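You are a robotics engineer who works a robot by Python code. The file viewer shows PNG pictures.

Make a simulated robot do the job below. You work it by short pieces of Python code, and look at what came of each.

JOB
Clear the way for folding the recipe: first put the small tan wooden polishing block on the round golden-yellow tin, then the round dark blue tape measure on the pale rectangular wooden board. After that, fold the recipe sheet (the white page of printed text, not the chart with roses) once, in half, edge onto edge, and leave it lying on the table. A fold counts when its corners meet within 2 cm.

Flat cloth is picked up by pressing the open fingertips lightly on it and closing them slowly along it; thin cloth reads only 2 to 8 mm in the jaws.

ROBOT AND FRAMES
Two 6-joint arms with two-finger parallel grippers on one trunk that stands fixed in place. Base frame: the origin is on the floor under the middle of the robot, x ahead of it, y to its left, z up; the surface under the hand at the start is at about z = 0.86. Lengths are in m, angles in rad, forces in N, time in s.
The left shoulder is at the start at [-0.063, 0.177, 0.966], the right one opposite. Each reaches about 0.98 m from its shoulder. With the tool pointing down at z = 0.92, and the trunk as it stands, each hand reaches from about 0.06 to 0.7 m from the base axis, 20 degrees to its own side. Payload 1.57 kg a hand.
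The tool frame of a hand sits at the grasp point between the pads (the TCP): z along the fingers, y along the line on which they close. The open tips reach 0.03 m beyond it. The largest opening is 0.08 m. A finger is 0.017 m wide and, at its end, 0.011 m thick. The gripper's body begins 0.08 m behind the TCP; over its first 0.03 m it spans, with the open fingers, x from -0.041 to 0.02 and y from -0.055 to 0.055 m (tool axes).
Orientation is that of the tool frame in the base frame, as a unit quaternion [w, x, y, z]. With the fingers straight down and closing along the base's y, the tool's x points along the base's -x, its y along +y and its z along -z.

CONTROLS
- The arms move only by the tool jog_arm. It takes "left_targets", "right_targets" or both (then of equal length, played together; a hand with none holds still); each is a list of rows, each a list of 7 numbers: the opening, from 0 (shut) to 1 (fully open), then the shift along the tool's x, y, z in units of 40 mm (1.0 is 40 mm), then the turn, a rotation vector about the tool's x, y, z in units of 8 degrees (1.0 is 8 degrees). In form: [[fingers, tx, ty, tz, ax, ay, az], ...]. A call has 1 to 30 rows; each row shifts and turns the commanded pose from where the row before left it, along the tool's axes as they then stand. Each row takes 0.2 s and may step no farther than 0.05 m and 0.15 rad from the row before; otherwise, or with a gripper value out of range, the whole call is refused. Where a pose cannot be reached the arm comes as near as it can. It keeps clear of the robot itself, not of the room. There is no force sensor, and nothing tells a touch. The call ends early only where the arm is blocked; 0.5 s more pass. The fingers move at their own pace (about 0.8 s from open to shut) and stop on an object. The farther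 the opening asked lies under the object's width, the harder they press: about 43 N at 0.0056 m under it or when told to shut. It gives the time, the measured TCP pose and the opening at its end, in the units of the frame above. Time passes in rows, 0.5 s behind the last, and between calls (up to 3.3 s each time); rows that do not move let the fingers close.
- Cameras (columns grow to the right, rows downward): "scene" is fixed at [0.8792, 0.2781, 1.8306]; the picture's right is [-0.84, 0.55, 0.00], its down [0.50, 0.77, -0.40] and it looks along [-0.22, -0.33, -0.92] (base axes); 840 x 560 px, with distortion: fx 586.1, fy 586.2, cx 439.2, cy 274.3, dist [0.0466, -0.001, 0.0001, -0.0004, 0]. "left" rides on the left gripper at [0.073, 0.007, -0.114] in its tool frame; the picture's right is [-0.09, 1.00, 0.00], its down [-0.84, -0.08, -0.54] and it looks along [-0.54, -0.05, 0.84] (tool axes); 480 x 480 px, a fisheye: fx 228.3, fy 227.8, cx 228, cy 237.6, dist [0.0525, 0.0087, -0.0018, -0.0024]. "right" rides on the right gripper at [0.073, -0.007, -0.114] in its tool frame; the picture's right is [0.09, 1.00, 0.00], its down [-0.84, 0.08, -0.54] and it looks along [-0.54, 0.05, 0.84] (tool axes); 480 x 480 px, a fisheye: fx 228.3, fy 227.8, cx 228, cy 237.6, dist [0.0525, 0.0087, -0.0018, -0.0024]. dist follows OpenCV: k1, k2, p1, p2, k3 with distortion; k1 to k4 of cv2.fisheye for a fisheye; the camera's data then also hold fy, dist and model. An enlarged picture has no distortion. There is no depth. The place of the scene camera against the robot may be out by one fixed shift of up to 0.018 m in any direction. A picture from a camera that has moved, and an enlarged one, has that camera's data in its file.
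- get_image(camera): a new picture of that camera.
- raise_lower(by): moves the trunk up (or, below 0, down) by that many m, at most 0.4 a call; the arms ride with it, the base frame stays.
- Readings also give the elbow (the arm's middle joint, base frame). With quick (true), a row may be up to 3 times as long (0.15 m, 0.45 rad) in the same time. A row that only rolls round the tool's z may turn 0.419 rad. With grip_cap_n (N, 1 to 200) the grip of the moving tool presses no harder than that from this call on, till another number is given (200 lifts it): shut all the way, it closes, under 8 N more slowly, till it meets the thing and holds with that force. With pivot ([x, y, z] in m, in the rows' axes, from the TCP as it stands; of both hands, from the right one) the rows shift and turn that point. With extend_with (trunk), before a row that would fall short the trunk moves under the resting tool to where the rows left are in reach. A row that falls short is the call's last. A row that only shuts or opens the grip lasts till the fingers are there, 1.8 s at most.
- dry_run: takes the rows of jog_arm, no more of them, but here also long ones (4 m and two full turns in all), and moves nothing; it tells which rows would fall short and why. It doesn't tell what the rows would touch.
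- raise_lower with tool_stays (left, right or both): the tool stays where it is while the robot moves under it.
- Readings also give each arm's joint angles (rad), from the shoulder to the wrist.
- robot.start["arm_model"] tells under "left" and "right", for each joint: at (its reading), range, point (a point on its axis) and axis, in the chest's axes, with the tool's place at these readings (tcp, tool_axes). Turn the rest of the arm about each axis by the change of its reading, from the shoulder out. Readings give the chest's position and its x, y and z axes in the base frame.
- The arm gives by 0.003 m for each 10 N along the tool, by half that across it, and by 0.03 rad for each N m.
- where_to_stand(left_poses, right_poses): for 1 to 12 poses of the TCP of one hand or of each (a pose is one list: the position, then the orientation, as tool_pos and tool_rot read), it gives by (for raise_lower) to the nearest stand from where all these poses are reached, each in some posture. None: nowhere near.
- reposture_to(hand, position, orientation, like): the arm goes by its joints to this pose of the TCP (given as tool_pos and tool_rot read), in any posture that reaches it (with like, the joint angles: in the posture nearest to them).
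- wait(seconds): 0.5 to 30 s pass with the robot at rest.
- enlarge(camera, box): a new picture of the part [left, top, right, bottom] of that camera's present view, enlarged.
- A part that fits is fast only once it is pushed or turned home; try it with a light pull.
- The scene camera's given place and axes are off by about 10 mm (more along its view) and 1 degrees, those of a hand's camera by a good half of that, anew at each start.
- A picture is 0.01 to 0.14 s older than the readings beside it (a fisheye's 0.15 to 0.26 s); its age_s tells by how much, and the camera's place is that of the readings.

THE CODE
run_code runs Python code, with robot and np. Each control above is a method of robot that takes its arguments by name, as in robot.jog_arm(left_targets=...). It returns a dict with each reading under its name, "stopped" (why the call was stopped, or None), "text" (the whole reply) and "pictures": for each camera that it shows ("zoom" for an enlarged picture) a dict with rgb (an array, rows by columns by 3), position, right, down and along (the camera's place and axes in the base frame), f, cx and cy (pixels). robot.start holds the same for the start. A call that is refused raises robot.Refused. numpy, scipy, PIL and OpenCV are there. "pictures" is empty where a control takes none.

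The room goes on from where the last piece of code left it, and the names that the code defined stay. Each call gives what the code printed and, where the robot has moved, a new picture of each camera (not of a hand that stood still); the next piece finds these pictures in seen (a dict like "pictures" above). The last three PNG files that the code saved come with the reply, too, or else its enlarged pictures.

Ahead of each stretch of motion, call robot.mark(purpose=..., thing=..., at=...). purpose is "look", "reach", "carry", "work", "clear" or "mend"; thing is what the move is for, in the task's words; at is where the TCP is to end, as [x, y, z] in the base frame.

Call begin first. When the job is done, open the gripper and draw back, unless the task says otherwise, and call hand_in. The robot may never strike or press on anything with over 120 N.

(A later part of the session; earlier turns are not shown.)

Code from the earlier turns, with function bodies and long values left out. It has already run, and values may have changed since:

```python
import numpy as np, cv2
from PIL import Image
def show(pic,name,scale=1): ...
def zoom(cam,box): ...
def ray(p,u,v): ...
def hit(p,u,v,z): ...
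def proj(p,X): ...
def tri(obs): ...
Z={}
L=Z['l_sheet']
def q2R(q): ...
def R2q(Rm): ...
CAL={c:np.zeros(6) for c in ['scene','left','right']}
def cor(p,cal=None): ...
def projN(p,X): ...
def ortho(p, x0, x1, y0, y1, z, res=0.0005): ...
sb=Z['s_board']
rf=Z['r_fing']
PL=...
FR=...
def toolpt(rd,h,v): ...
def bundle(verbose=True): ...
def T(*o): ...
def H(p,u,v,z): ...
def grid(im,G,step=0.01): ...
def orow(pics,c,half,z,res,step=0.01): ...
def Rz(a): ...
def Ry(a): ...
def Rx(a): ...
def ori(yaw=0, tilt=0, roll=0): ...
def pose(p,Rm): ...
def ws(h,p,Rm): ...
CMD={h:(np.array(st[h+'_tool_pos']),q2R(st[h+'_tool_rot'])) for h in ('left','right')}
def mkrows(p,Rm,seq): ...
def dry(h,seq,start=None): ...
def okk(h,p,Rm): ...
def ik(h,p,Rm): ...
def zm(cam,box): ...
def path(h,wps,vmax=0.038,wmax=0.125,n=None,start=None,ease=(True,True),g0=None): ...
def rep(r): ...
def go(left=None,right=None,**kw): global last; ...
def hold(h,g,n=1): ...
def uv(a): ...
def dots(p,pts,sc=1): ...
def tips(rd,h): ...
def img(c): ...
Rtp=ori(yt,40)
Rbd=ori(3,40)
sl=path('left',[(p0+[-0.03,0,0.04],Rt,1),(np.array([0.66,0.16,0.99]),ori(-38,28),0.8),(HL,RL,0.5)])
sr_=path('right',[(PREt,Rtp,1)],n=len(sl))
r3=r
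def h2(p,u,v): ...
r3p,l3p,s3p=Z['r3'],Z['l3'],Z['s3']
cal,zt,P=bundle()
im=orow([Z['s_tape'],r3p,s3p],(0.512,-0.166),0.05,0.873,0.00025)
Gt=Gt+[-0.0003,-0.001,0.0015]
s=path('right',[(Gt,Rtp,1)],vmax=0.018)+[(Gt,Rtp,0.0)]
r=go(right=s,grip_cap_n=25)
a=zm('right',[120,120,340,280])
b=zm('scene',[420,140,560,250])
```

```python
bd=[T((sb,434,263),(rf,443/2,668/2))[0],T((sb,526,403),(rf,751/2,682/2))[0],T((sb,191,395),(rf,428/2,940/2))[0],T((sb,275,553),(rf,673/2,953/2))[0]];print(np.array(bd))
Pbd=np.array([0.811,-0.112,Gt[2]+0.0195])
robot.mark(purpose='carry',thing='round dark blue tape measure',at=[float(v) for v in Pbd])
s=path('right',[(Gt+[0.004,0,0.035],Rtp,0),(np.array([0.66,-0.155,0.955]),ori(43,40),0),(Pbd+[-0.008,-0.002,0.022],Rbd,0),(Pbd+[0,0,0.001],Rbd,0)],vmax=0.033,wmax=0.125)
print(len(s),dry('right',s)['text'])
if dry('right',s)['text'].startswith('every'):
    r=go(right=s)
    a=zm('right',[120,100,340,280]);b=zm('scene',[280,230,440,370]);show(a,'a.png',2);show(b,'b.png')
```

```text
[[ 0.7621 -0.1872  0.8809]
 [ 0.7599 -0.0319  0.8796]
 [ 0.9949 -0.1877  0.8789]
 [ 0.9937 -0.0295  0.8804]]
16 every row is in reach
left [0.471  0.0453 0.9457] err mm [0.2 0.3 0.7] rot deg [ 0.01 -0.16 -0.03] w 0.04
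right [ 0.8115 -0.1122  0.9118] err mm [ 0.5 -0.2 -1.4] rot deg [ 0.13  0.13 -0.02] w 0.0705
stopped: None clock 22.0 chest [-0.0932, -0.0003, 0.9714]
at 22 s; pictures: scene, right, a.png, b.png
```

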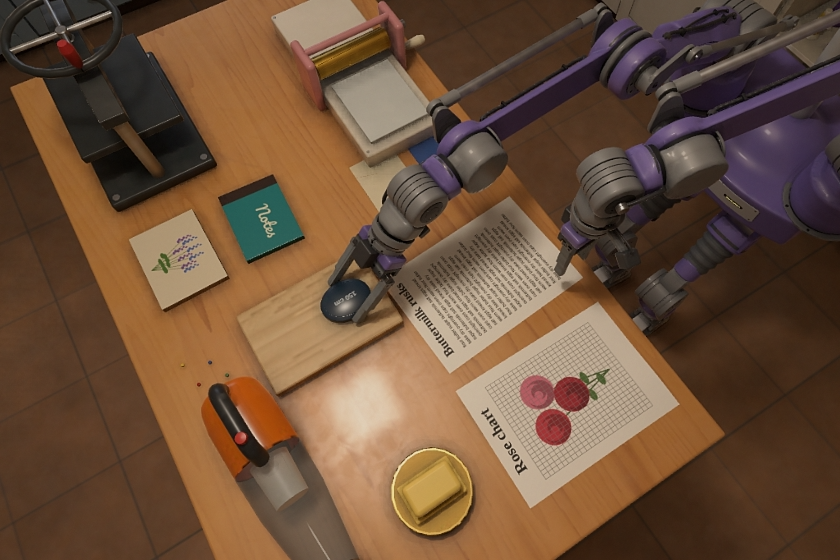

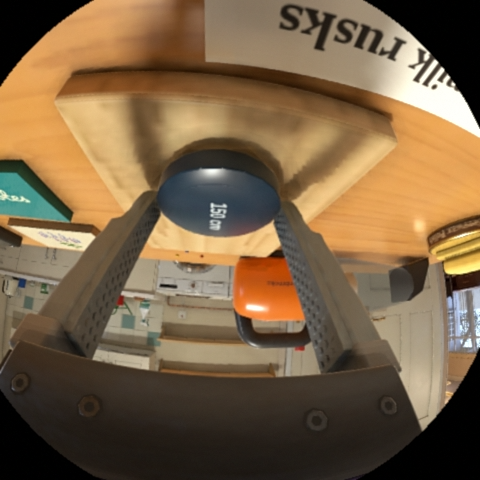

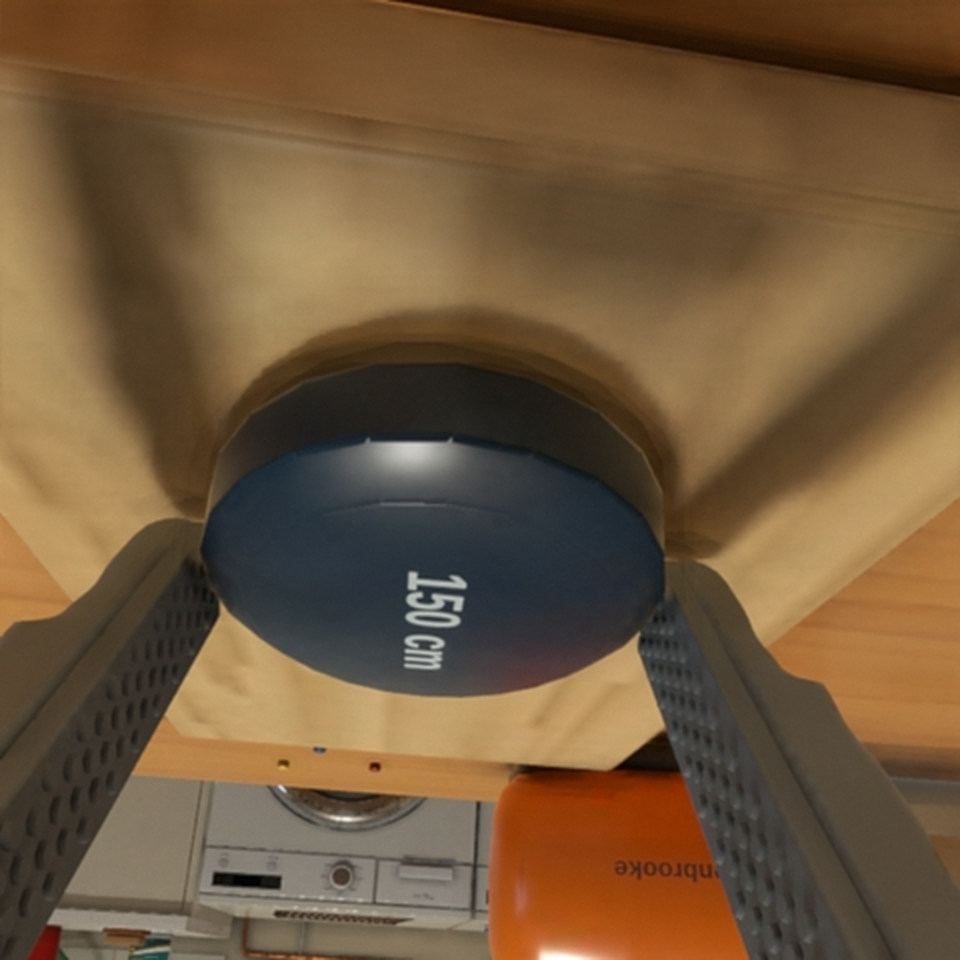

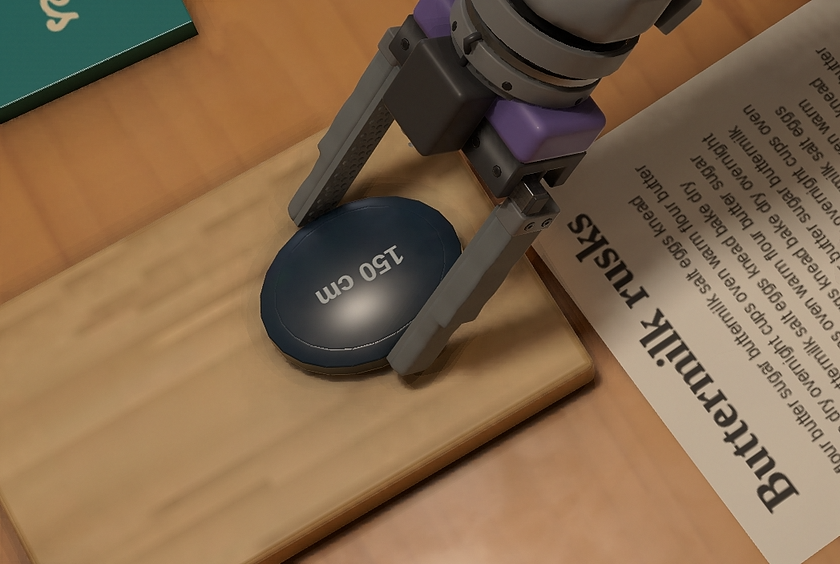

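```python
r=go(right=[(Pbd+[0,0,-0.0005],Rbd,0),(Pbd+[0,0,-0.0005],Rbd,0)])
ys=np.degrees(np.arctan2(*((P['C']+P['D']-P['A']-P['B'])[[1,0]])));U=uv(ys);V=uv(ys+90)
RR=ori(ys+90,0)
HR=P['A']+0.024*U+0.02*V;HR[2]=0.945
robot.mark(purpose='clear',thing='round dark blue tape measure',at=[float(v) for v in Pbd+[-0.03,0,0.04]])
r=go(right=hold('right',1.0,1))
p0=CMD['right'][0]
s=path('right',[(p0+[-0.022,0,0.032],Rbd,1),(np.array([0.645,-0.125,0.985]),ori(45,22),0.8),(HR,RR,0.5)])
print(len(s),dry('right',s)['text'],ik('right',HR,RR))
if dry('right',s)['text'].startswith('every'):
    robot.mark(purpose='reach',thing='recipe sheet',at=[float(HR[0]),float(HR[1]),0.89])
    r=go(right=s)
```

```text
left [0.4707 0.0453 0.9458] err mm [-0.1  0.3  0.8] rot deg [ 0.01 -0.16 -0.03] w 0.04
right [ 0.8112 -0.1122  0.9116] err mm [ 0.2 -0.2 -0.1] rot deg [ 0.14 -0.02 -0.02] w 0.0705
stopped: None clock 22.4 chest [-0.0936, -0.0003, 0.9714]
left [0.471  0.0453 0.9457] err mm [0.2 0.3 0.7] rot deg [ 0.    0.   -0.03] w 0.04
right [ 0.8104 -0.1114  0.9109] err mm [-0.6  0.6 -0.8] rot deg [ 0.14 -0.02 -0.02] w 0.0802
stopped: None clock 23.1 chest [-0.0933, -0.0003, 0.9714]
18 every row is in reach [-0.108  0.286  0.     1.716 -0.018  1.411 -1.533  0.499]
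left [0.4708 0.0453 0.9457] err mm [0.  0.3 0.7] rot deg [ 0.01 -0.16 -0.03] w 0.04
right [ 0.4817 -0.1205  0.9444] err mm [-0.7  1.4 -0.6] rot deg [-0.01  0.16 -0.27] w 0.0403
stopped: None clock 27.3 chest [-0.0935, -0.0003, 0.9714]
at 27 s; pictures: scene, right
```

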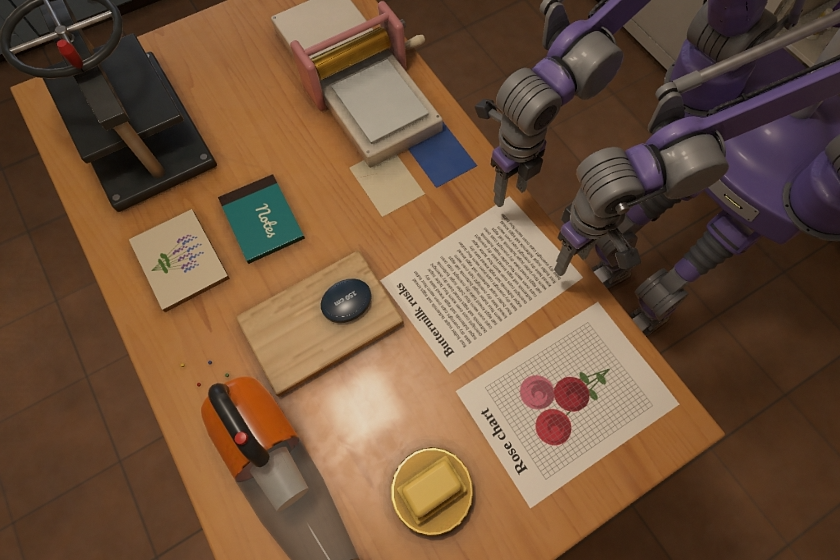

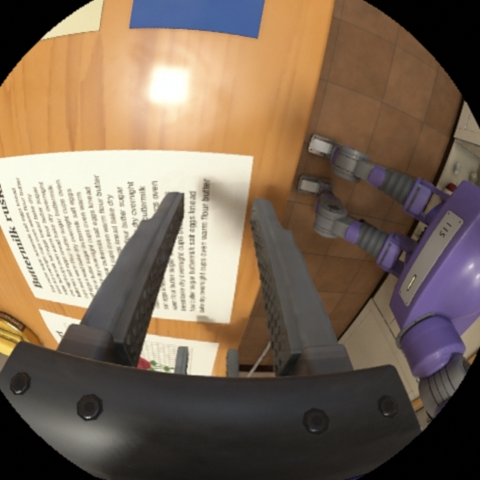

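```python
r4=r
Z['r4']=zm('right',[150,120,310,280]);Z['l4']=zm('left',[160,130,320,290]);Z['s4']=zm('scene',[375,190,590,380])
show(dots(Z['r4'],tips(r4,'right')+list(P.values()),2),'a.png');show(dots(Z['l4'],tips(r4,'left')+list(P.values()),2),'b.png');show(dots(Z['s4'],tips(r4,'left')+tips(r4,'right')+list(P.values())),'c.png')
```

```text
at 27 s; pictures: a.png, b.png, c.png
```

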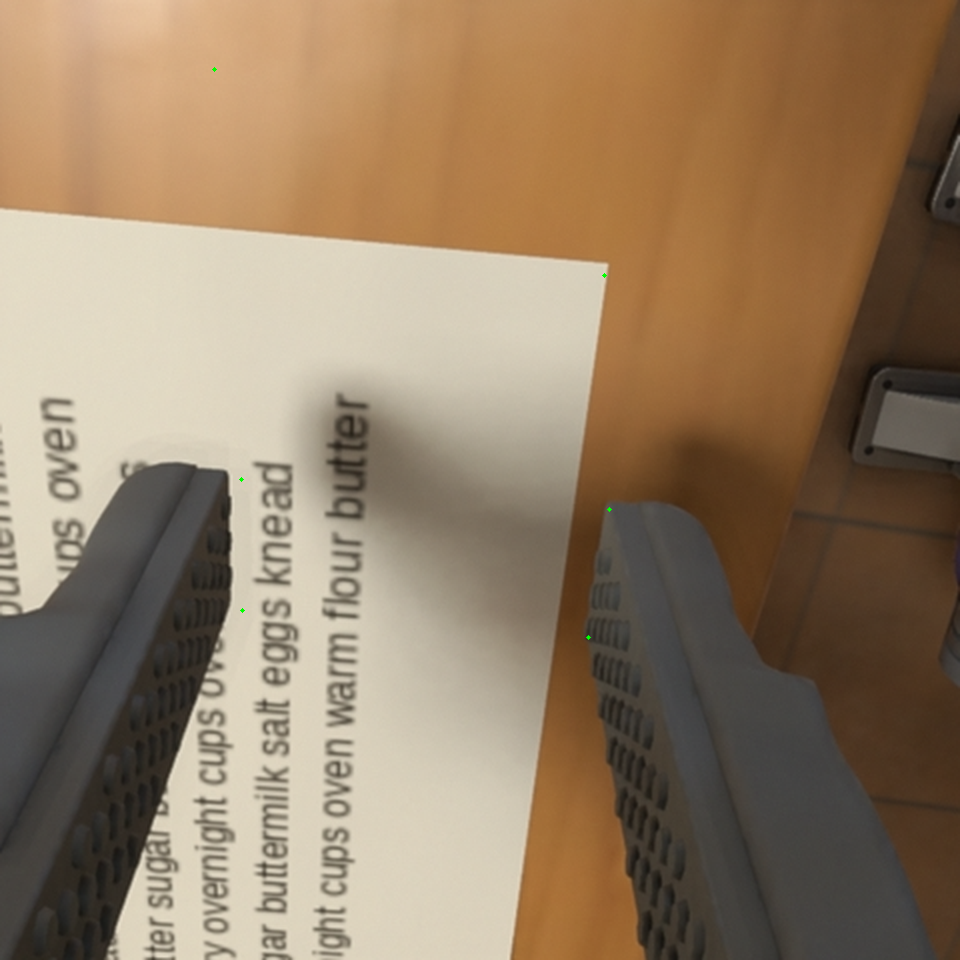

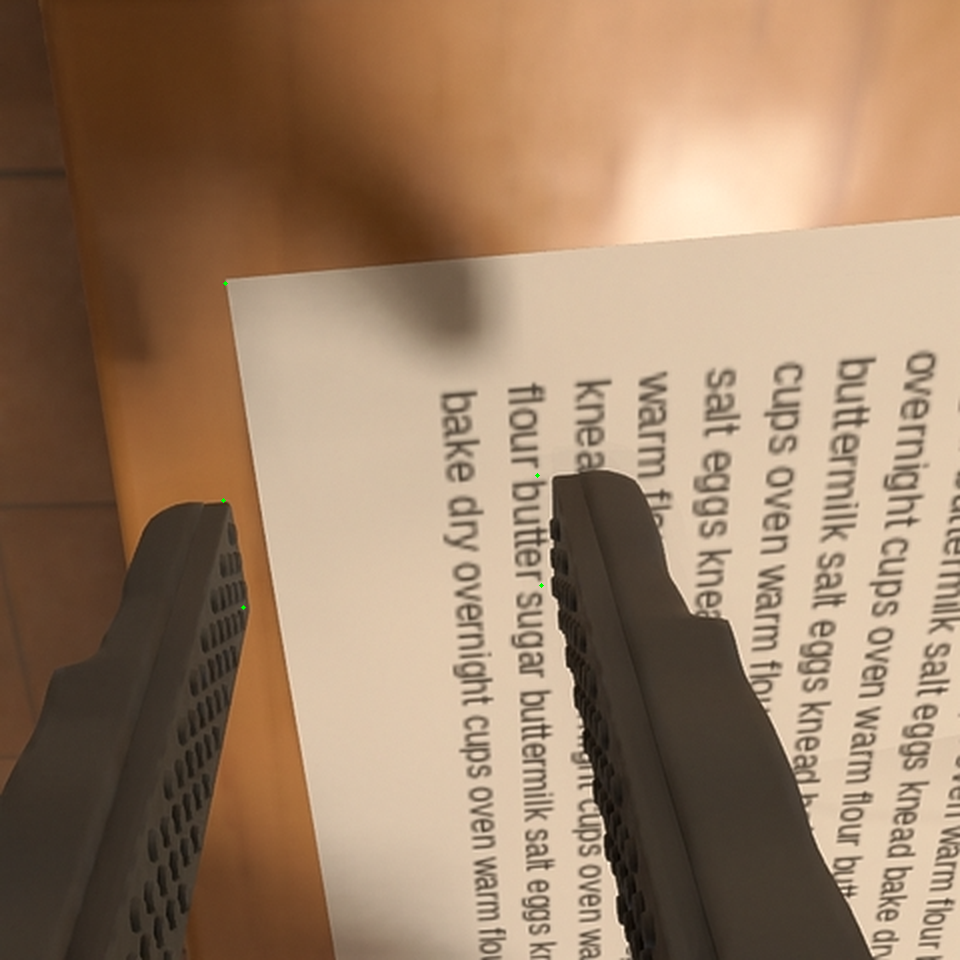

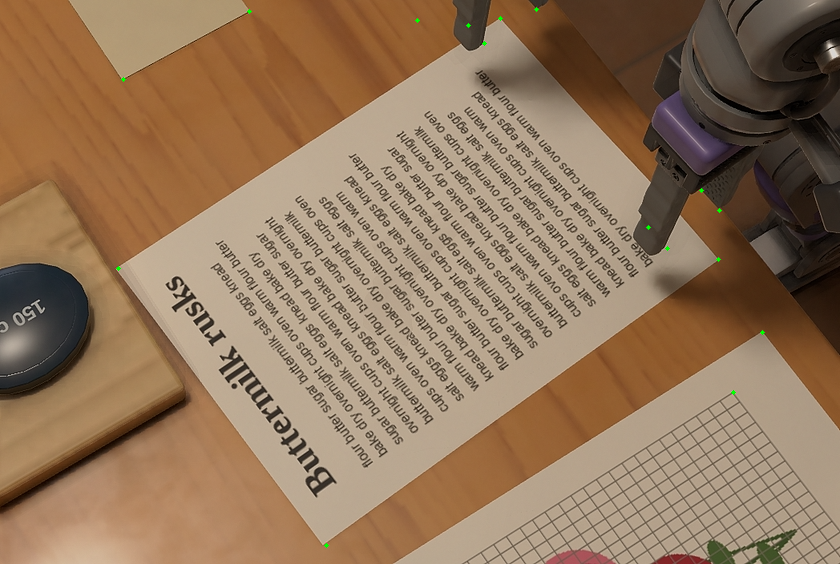

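```python
def Hh(p,u,v,z=0.860): return H(*h2(p,u,v),z)
print('l4',[Hh(Z['l4'],u,v) for u,v in [(42,0),(85,300),(126,560)]])
print('r4',[Hh(Z['r4'],u,v) for u,v in [(955,0),(858,320),(757,635)]])
print('r3',[Hh(r3p,u,v) for u,v in [(958,420),(748,745)]])
print('A',Hh(Z['r4'],608,264,0.861),'B',Hh(Z['l4'],227,279,0.861))
e0=zm('left',[120,150,220,260]);show(e0,'a.png',2)
show(grid(*ortho(L,0.40,0.48,-0.16,0.10,0.860,0.00025)),'b.png')
XE=0.423
def tilt(yaw,th): return Ry(-th)@ori(yaw,0)
for th in (50,55,60,65,70,75):
    o=[]
    for h,y,yw in (('left',0.04,-90),('right',-0.125,90)):
        Rm=tilt(yw,th);p=np.array([XE-0.025,y,0.862])-0.03*Rm[:,2]
        o.append(mkrows(*CMD[h],[(p,Rm,0.5)]));print(th,h,ik(h,p,Rm))
    print(robot.dry_run(left_targets=o[0],right_targets=o[1])['text'])
```

```text
l4 [array([0.4229, 0.1038, 0.86  ]), array([0.4223, 0.0609, 0.86  ]), array([0.4224, 0.0132, 0.86  ])]
r4 [array([ 0.4227, -0.1834,  0.86  ]), array([ 0.4218, -0.1429,  0.86  ]), array([ 0.4217, -0.0903,  0.86  ])]
r3 [array([ 0.4224, -0.1884,  0.86  ]), array([ 0.4187, -0.0499,  0.86  ])]
A [ 0.4597 -0.1451  0.861 ] B [0.4457 0.0642 0.861 ]
50 left [-0.486 -0.03   0.     2.451 -0.665  0.708 -0.769  0.215]
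50 right [-0.199 -0.122  0.     2.439 -0.32   0.569 -1.196  0.191]
every row is in reach
55 left [-0.503  0.019  0.     2.553 -0.785  0.662 -0.669  0.199]
55 right [-0.207 -0.07   0.     2.549 -0.402  0.492 -1.122  0.172]
every row is in reach
60 left [-0.518  0.09   0.     2.67  -0.917  0.623 -0.556  0.185]
60 right [-0.214  0.009  0.     2.68  -0.51   0.419 -1.021  0.156]
every row is in reach
65 left [-0.531  0.184  0.     2.8   -1.062  0.592 -0.434  0.173]
65 right [-0.22   0.121  0.     2.833 -0.658  0.351 -0.883  0.143]
every row is in reach
70 left [-0.541  0.299  0.     2.939 -1.216  0.57  -0.302  0.166]
70 right [-0.225  0.263  0.     3.003 -0.864  0.292 -0.686  0.134]
right hand would fall short: row 1 (row 1: joint 3 at its end (1 is at the shoulder); short by 0.004 m and 0.035 rad; the last pose is in reach with the trunk moved by -0.05 m; with extend_with the robot looks for a place from which the rows are in reach)
75 left [-0.547  0.428  0.     3.079 -1.378  0.555 -0.164  0.162]
75 right [-0.228  0.425  0.     3.178 -1.149  0.249 -0.41   0.13 ]
left hand would fall short: row 1 (row 1: joint 3 at its end (1 is at the shoulder); short by 0.008 m and 0.087 rad; the last pose is in reach with the trunk moved by -0.05 m; with extend_with the robot looks for a place from which the rows are in reach)
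right hand would fall short: row 1 (row 1: joint 3 at its end (1 is at the shoulder); short by 0.012 m and 0.105 rad; the last pose is in reach with the trunk moved by -0.05 m; with extend_with the robot looks for a place from which the rows are in reach)
at 27 s; pictures: scene, a.png, b.png
```

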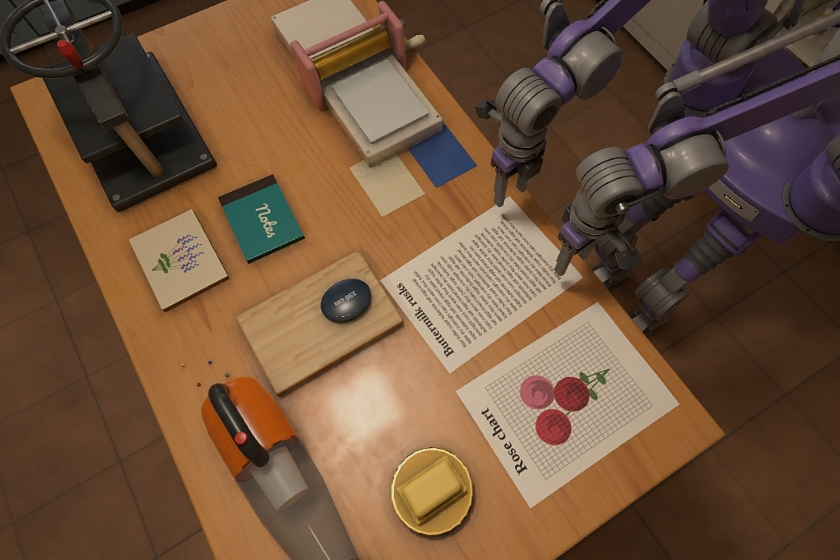

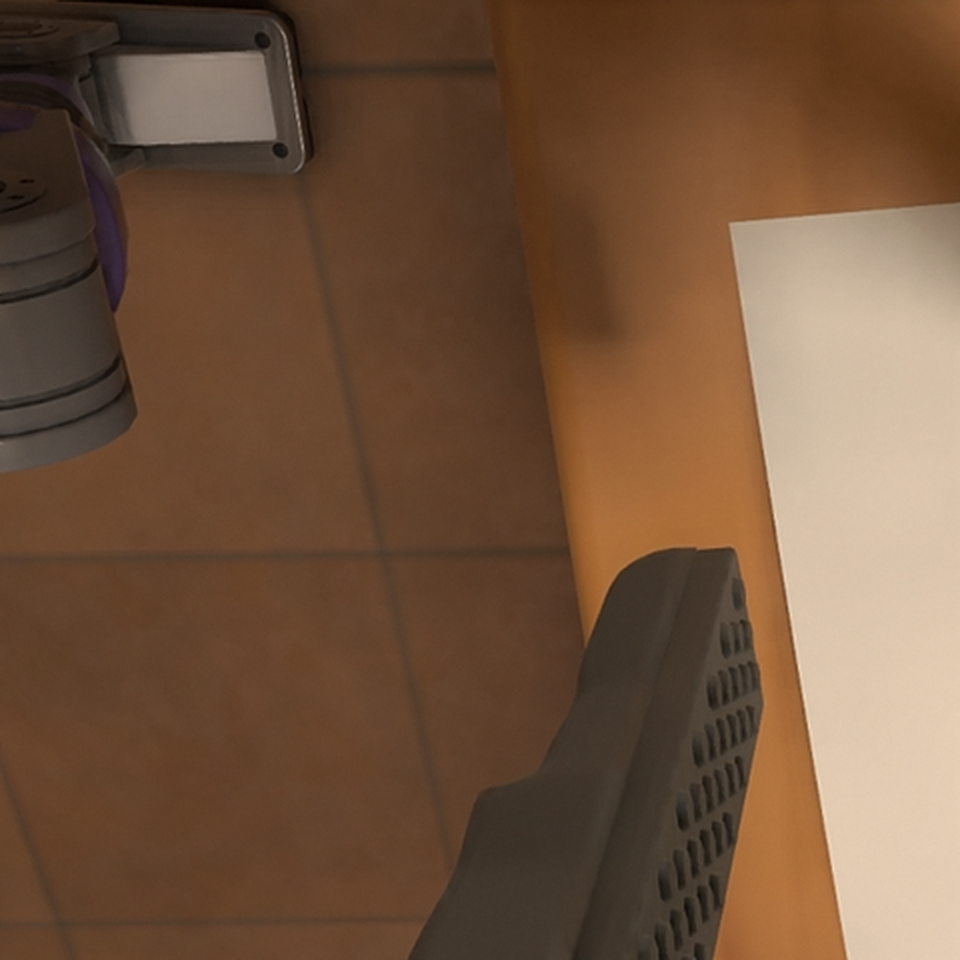

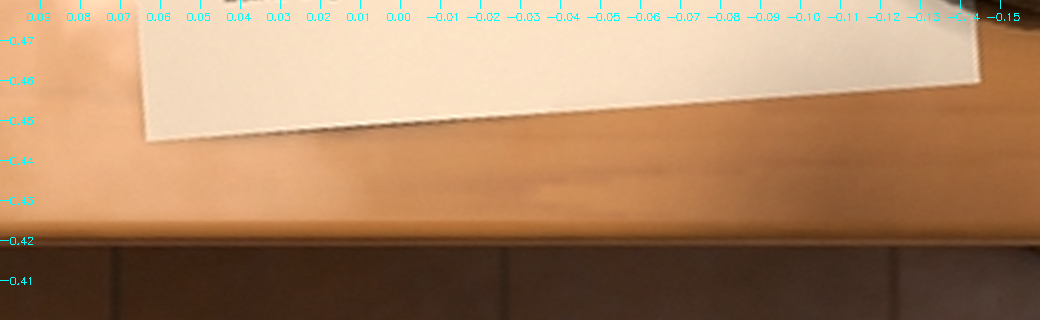

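```python
XE=0.421
A0=np.array([0.4597,-0.1451,0]);B0=np.array([0.4457,0.0642,0])
ys=3.95;U=uv(ys);V=uv(ys+90);RL=ori(ys-90,0);RR=ori(ys+90,0)
DL=B0+0.060*U-0.022*V;DR=A0+0.060*U+0.022*V
DL[2]=0.8895;DR[2]=0.8903
robot.mark(purpose='reach',thing='recipe sheet',at=[float(v) for v in DL])
sl=path('left',[(DL+[0,0,0.012],RL,0.5),(DL,RL,0.5)],vmax=0.016);sr_=path('right',[(DR+[0,0,0.012],RR,0.5),(DR,RR,0.5)],n=len(sl))
print(np.array([q[0] for q in sl]))
r=go(left=sl,right=sr_)
def both(bl=[140,130,320,290],br=[130,120,320,290]):
    a=zm('left',bl);b=zm('right',br);show(np.hstack([np.array(Image.fromarray(x['rgb']).resize((720,720),Image.LANCZOS)) for x in (a,b)]),'hands.png');return a,b
a,b=both()
```

```text
[[0.4756 0.0452 0.9425]
 [0.4848 0.0455 0.9367]
 [0.4964 0.046  0.9264]
 [0.5047 0.0463 0.9133]
 [0.5071 0.0464 0.9012]
 [0.5071 0.0464 0.8934]
 [0.5071 0.0464 0.8895]]
left [0.5068 0.0472 0.8918] err mm [-0.3  0.8  2.3] rot deg [0.   0.   0.18] w 0.0398
right [ 0.5178 -0.1182  0.891 ] err mm [-0.2  0.8  0.7] rot deg [-0.08  0.08 -0.14] w 0.0403
stopped: None clock 29.1 chest [-0.0937, -0.0002, 0.9715]
at 29 s; pictures: scene, right, left, hands.png
```

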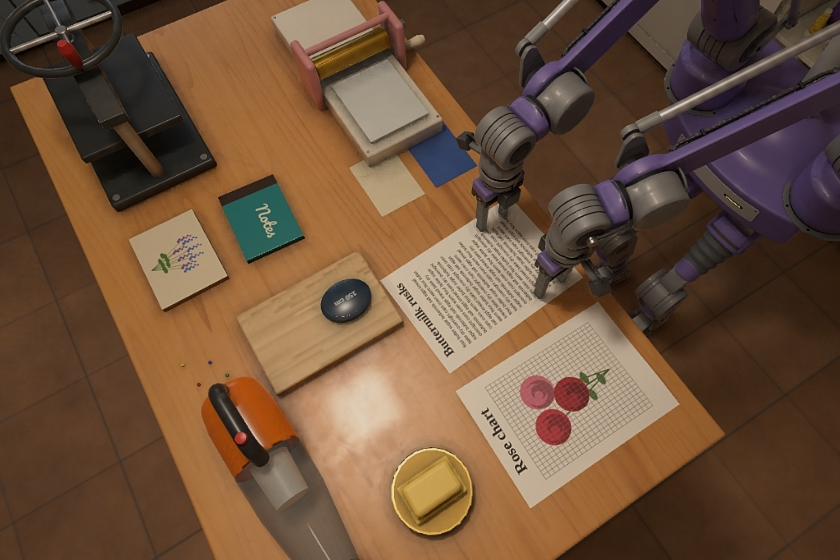

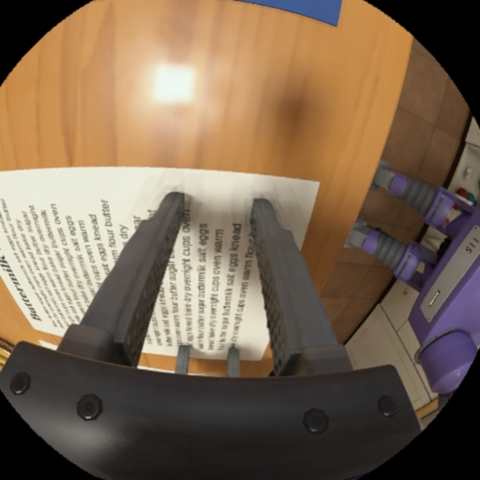

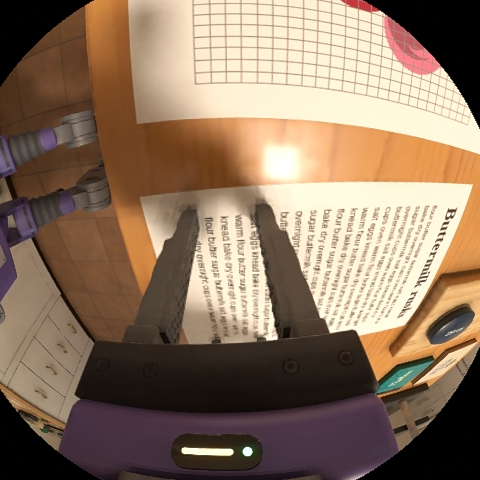

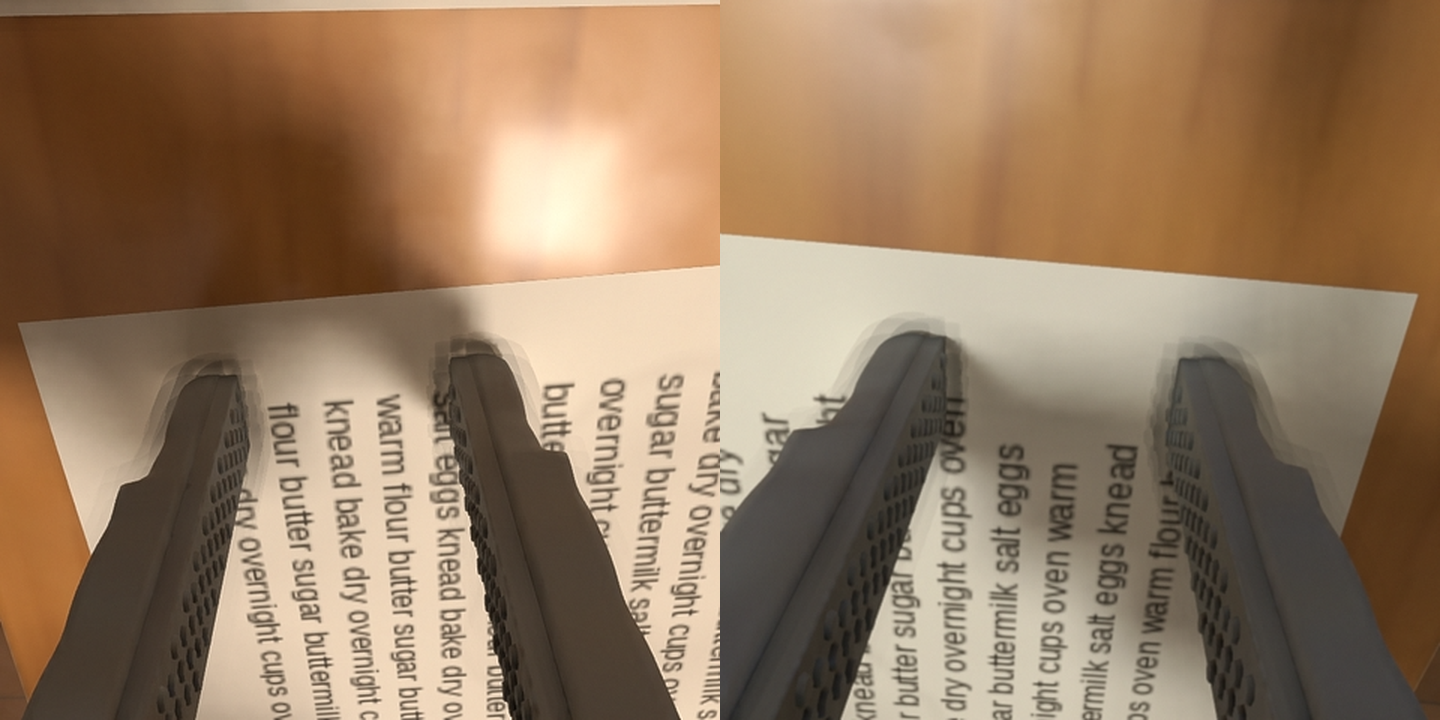

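```python
EL=np.array([0.457,0.0425,DL[2]]);ER=np.array([0.457,-0.1235,DR[2]-0.0003])
RL0=ori(-90,0);RR0=ori(90,0)
robot.mark(purpose='work',thing='recipe sheet',at=[float(v) for v in EL])
sr_=path('right',[(ER,RR0,0.5)],vmax=0.011);sl=path('left',[(EL,RL0,0.5)],n=len(sr_))
r=go(left=sl,right=sr_)
a,b=both([110,130,320,290],[130,120,350,290]);c=zm('scene',[380,170,640,390]);show(c,'s.png')
```

```text
left [0.4564 0.0434 0.8906] err mm [-0.6  0.9  1.1] rot deg [ 0.08 -0.08 -0.  ] w 0.0398
right [ 0.4575 -0.1223  0.8906] err mm [0.5 1.2 0.6] rot deg [ 0.08 -0.08  0.  ] w 0.0402
stopped: None clock 31.1 chest [-0.0937, -0.0002, 0.9714]
at 31 s; pictures: scene, right, left, hands.png, s.png
```

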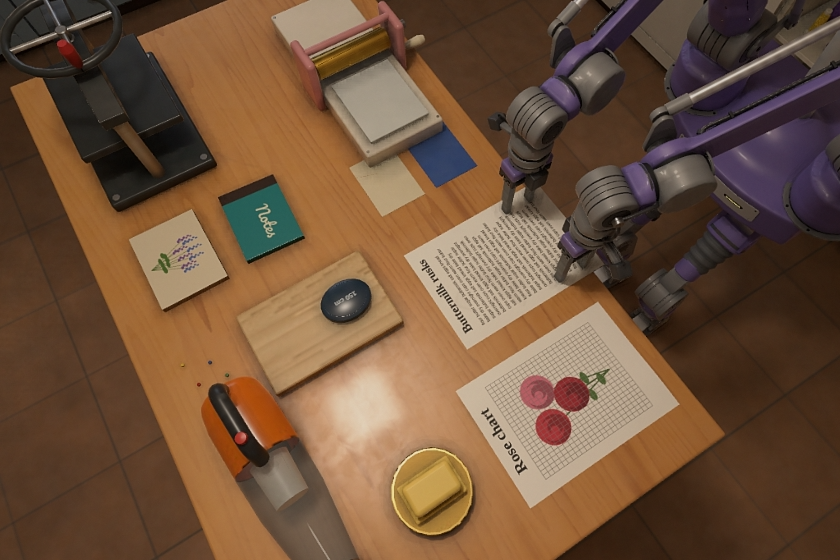

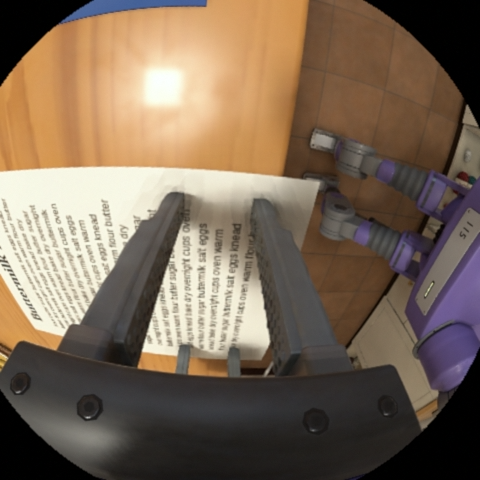

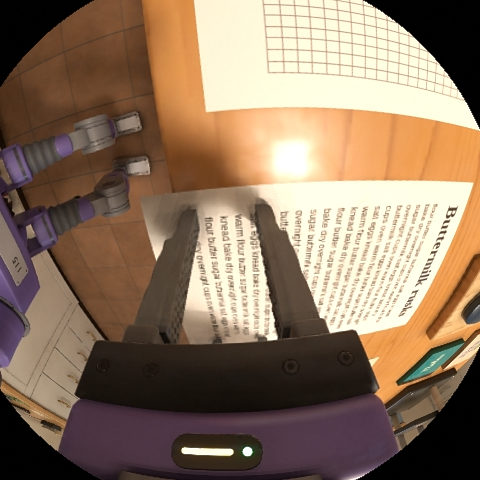

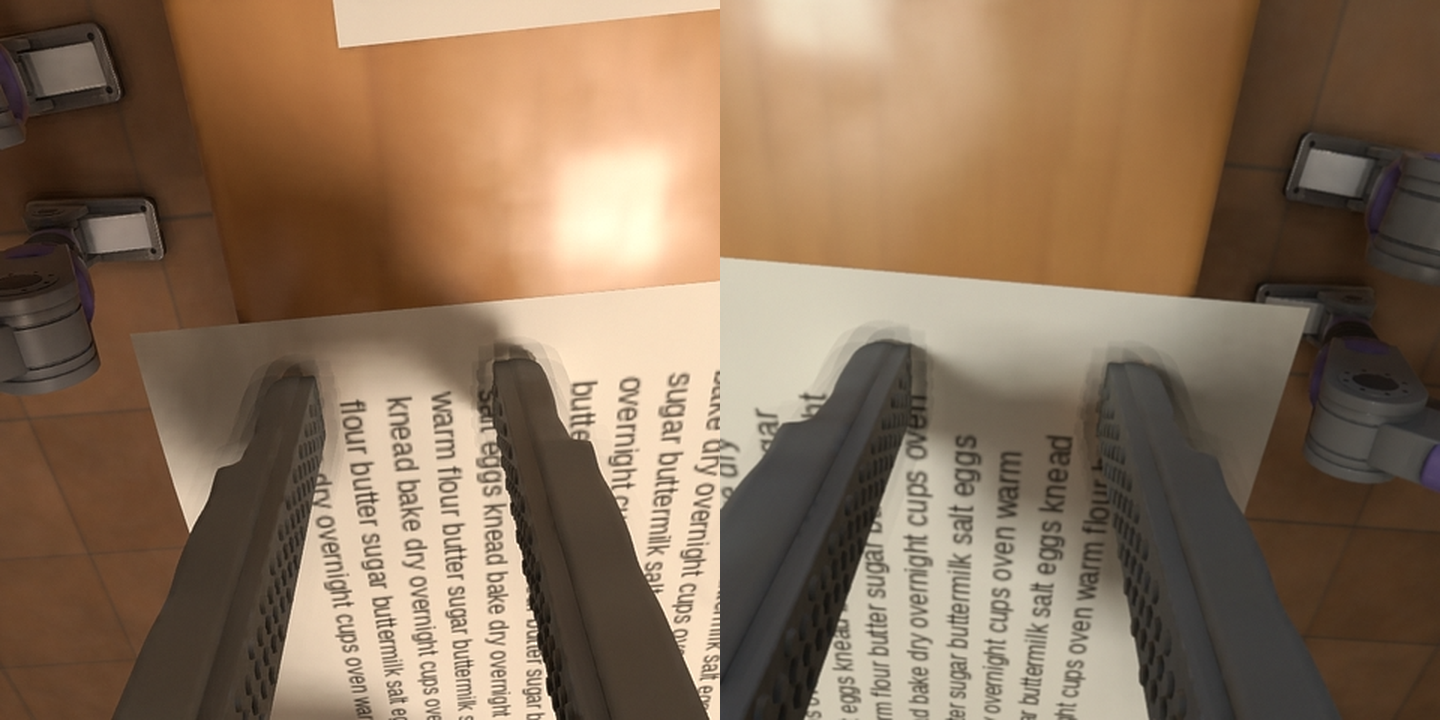

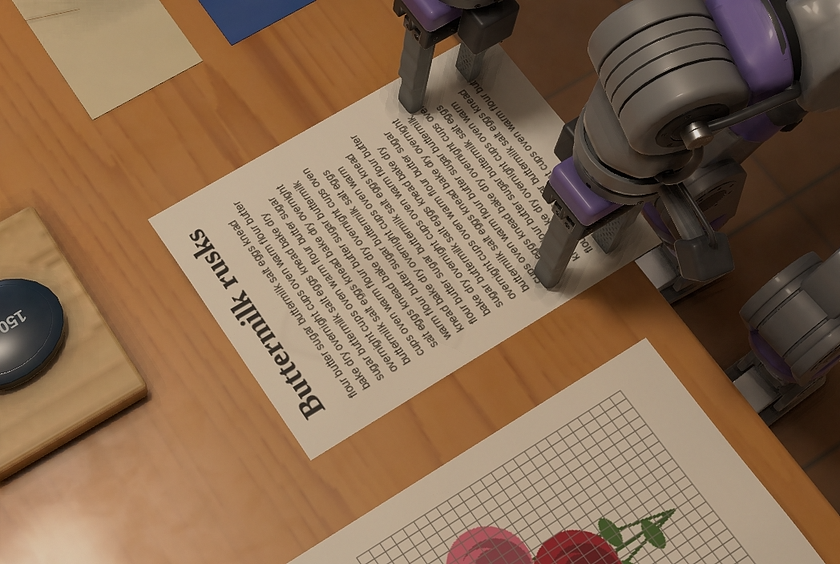

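```python
r5=r
def h15(p,u,v,off=0): return (p,(u-off+.5)/1.5-.5,(v+.5)/1.5-.5)
Bn=T(h15(a,131,333),(c,661,242));print('B',Bn)
print('left edge pts',[H(*h15(a,u,v),0.861) for u,v in [(131,333),(238,323),(480,301),(719,282)]])
print('right edge pts',[H(*h15(b,u,v,720),0.861) for u,v in [(1307,309),(1194,298),(960,279),(720,258)]])
C1=H(c,310,460,0.861);D1=H(c,149,219,0.861);print('C',C1,'D',D1)
a=zm('left',[130,175,210,225]);b=zm('right',[250,160,330,210])
show(np.hstack([np.array(Image.fromarray(x['rgb']).resize((720,720),Image.LANCZOS)) for x in (a,b)]),'hands.png')
a=zm('left',[170,310,290,360]);b=zm('right',[160,320,290,390])
show(np.hstack([np.array(Image.fromarray(x['rgb']).resize((720,720),Image.LANCZOS)) for x in (a,b)]),'hands2.png')
```

```text
B (array([0.3957, 0.0626, 0.8562]), [0.0003, 0.0003])
left edge pts [array([0.3983, 0.0645, 0.861 ]), array([0.4226, 0.0646, 0.861 ]), array([0.4763, 0.0649, 0.861 ]), array([0.5277, 0.0646, 0.861 ])]
right edge pts [array([ 0.4005, -0.1446,  0.861 ]), array([ 0.4236, -0.1448,  0.861 ]), array([ 0.47  , -0.1446,  0.861 ]), array([ 0.5158, -0.1446,  0.861 ])]
C [0.693  0.0646 0.861 ] D [ 0.6927 -0.1432  0.861 ]
at 31 s; pictures: hands.png, hands2.png
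```

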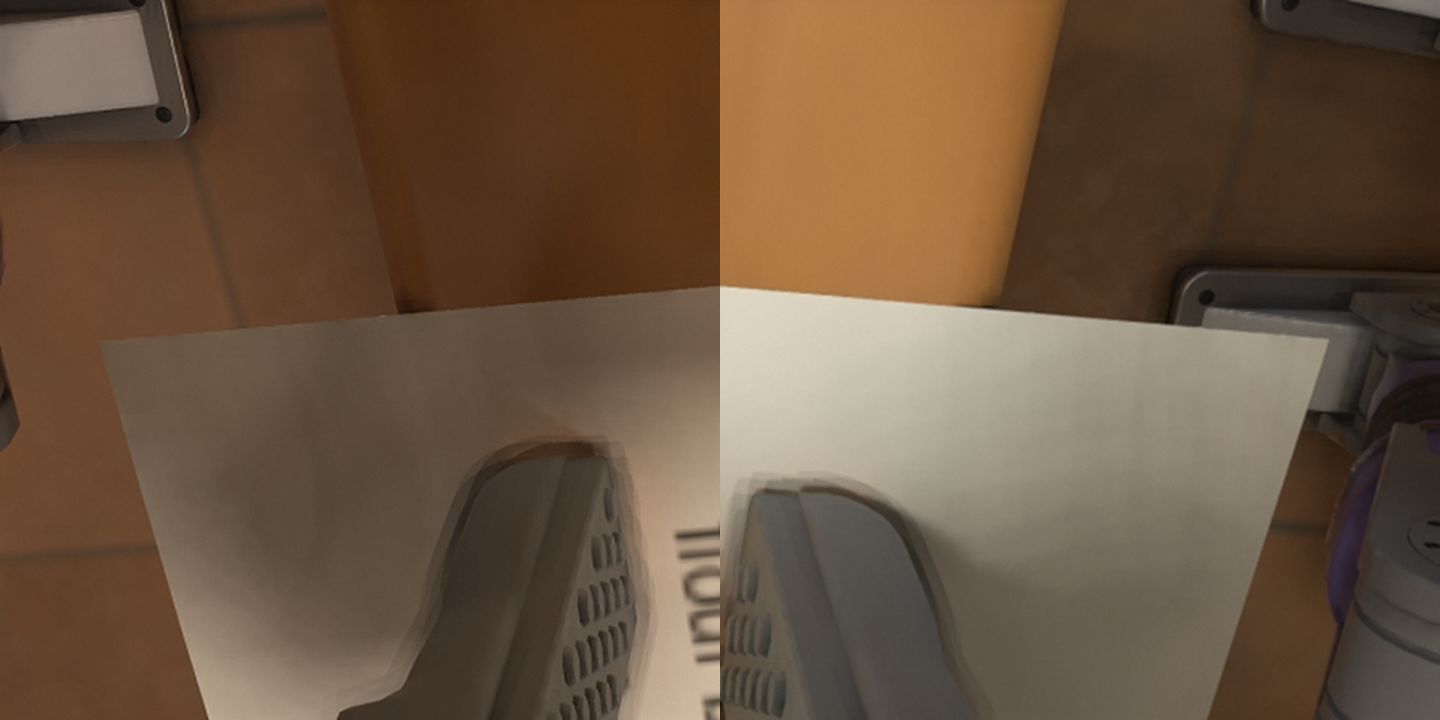

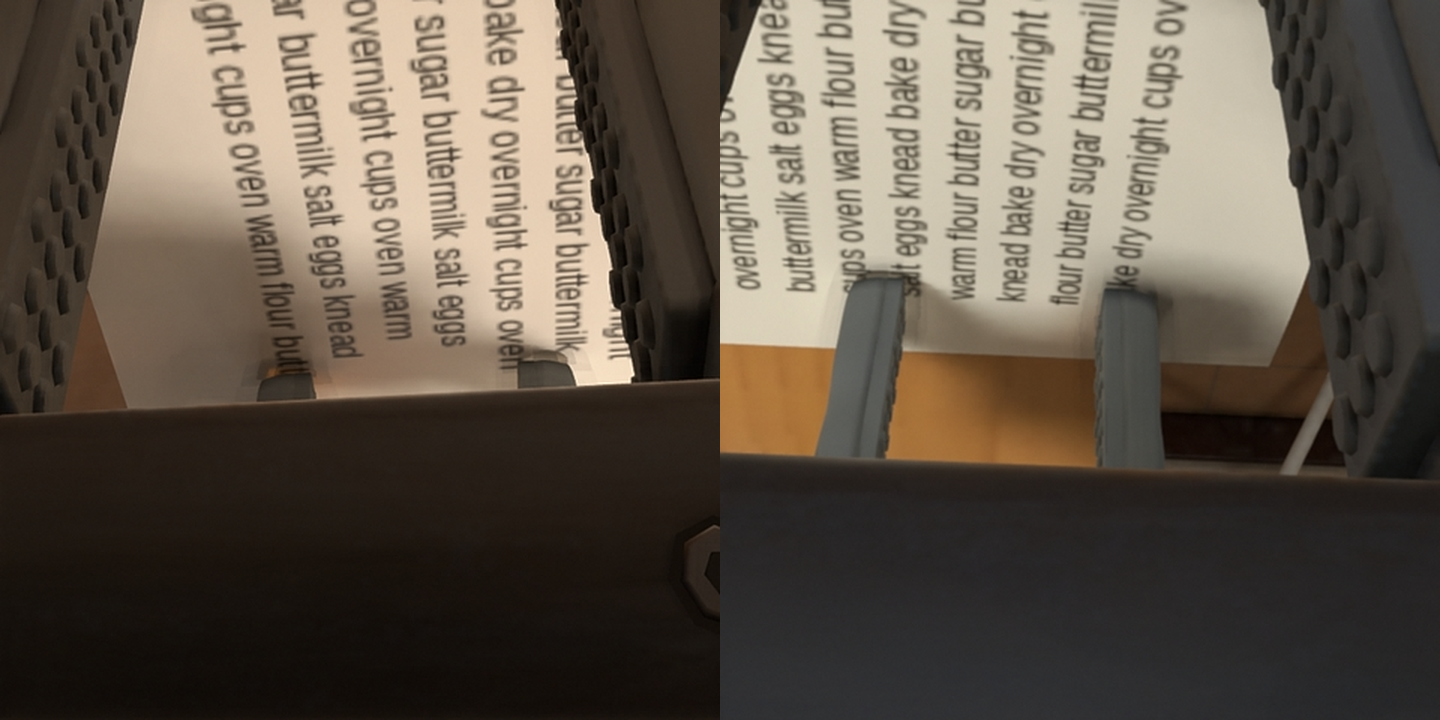

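```python
robot.mark(purpose='reach',thing='recipe sheet',at=[0.394,-0.04,0.877])
sl=path('left',[(EL+[0,0,0.02],RL0,0.5)],vmax=0.012,n=3);sr_=path('right',[(ER+[0,0,0.02],RR0,0.5)],n=3)
r=go(left=sl,right=sr_)
a,b=both([110,130,320,290],[130,120,350,290]);c=zm('scene',[380,170,640,390]);show(c,'s.png')
```

```text
left [0.4561 0.0432 0.9088] err mm [-0.9  0.7 -0.7] rot deg [ 0.08 -0.08 -0.08] w 0.04
right [ 0.458  -0.1234  0.9092] err mm [ 1.   0.1 -0.8] rot deg [ 0.24 -0.08 -0.16] w 0.0399
stopped: None clock 32.1 chest [-0.0934, -0.0003, 0.9714]
at 32 s; pictures: scene, right, left, hands.png, s.png
```

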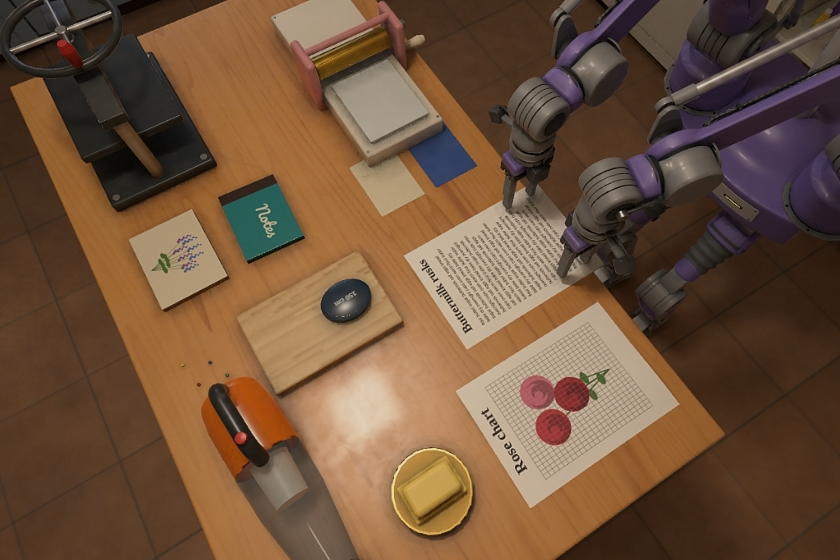

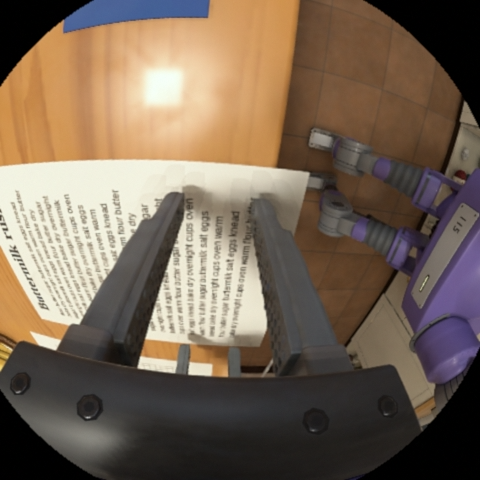

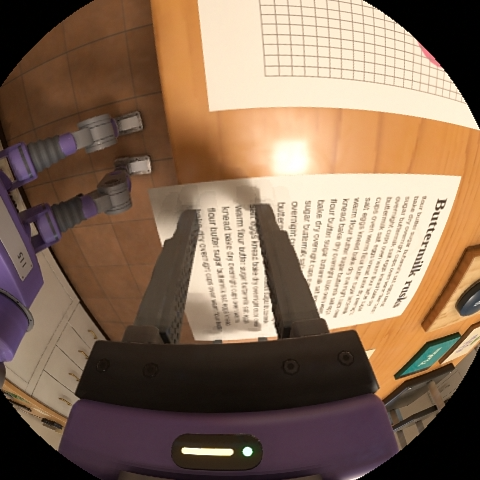

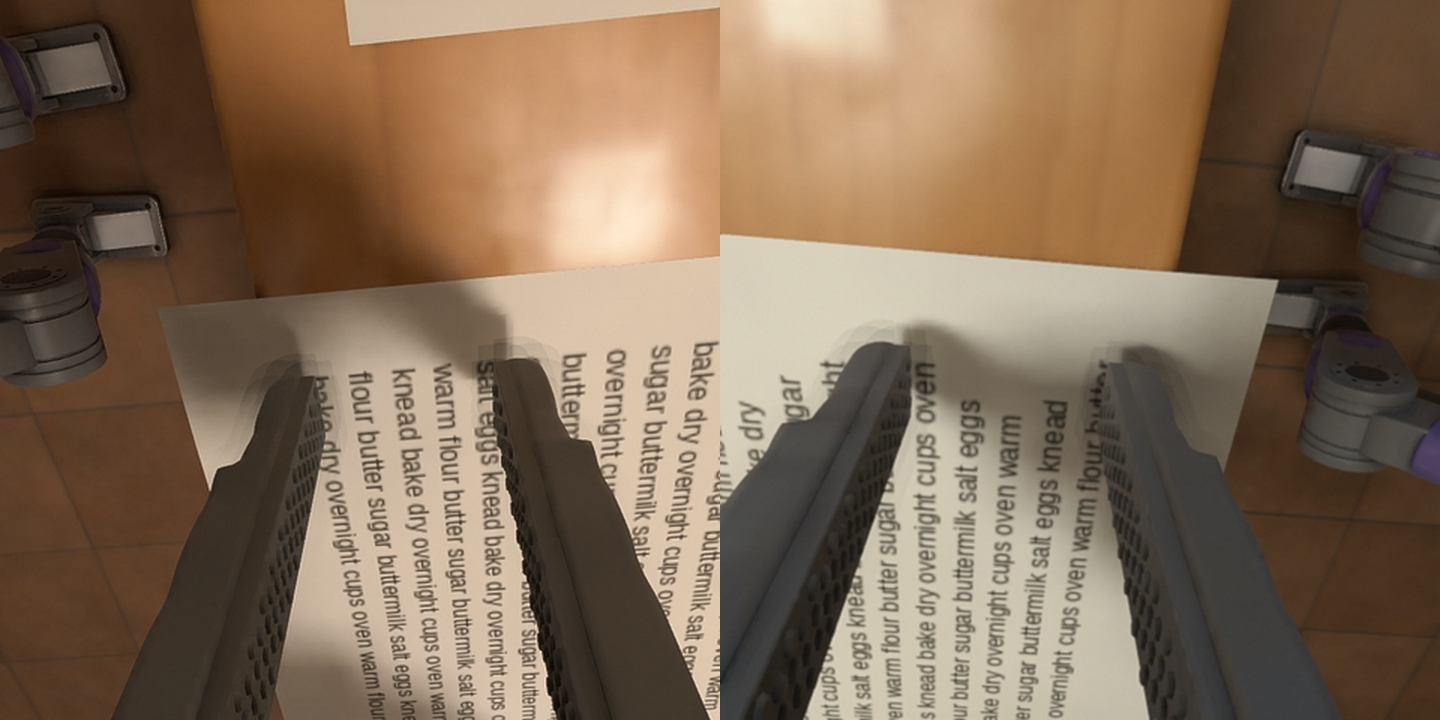

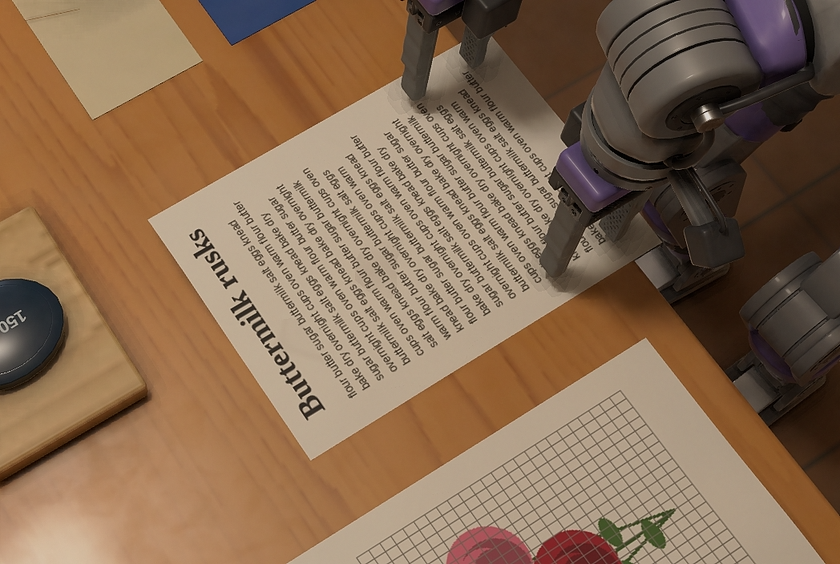

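```python
from scipy.ndimage import map_coordinates
def edgeprof(p,xs,y0,z=0.861,half=0.002):
    q=cor(p);out=[];im=p['rgb'].astype(float);ch=im[...,2]
    for x in xs:
        yy=np.linspace(y0-half,y0+half,81);G=np.stack([np.full(81,x),yy,np.full(81,z)],-1);u=projN(q,G)
        v=map_coordinates(ch,[u[:,1],u[:,0]],order=1);g=np.abs(np.gradient(v));i=np.argmax(g);w=g*(np.abs(np.arange(81)-i)<9)*(g>0.3*g[i])
        out.append((yy*w).sum()/w.sum())
    return np.array(out)
a=zm('left',[145,150,225,210]);b=zm('right',[235,135,315,195])
xs=np.arange(0.401,0.456,0.002)
ya=edgeprof(a,xs,0.0646);yb_=edgeprof(b,xs,-0.1446)
for nm,y,p in (('L',ya,a),('R',yb_,b)):
    k=np.polyfit(xs[xs>0.43],y[xs>0.43],1);cp=cor(p)['position'];fac=(cp[2]-0.861)/(cp[1]-y.mean())
    print(nm,round(fac,2),(-(y-np.polyval(k,xs))*fac*1000).round(2))
show(np.hstack([np.array(Image.fromarray(x['rgb']).resize((720,720),Image.LANCZOS)) for x in (a,b)]),'hands.png')
```

```text
code40:8: RuntimeWarning: invalid value encountered in scalar divide
  out.append((yy*w).sum()/w.sum())
L 2.98 [-0.24 -0.22 -0.22 -0.2  -0.11 -0.12 -0.15 -0.18 -0.12 -0.11 -0.14 -0.14 -0.06 -0.1   0.01  0.08  0.01 -0.04 -0.03 -0.02 -0.07  0.    0.03  0.05
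 -0.05  0.07 -0.06  0.03]
R nan [nan nan nan nan nan nan nan nan nan nan nan nan nan nan nan nan nan nan nan nan nan nan nan nan nan nan nan nan]
at 32 s; pictures: hands.png
```

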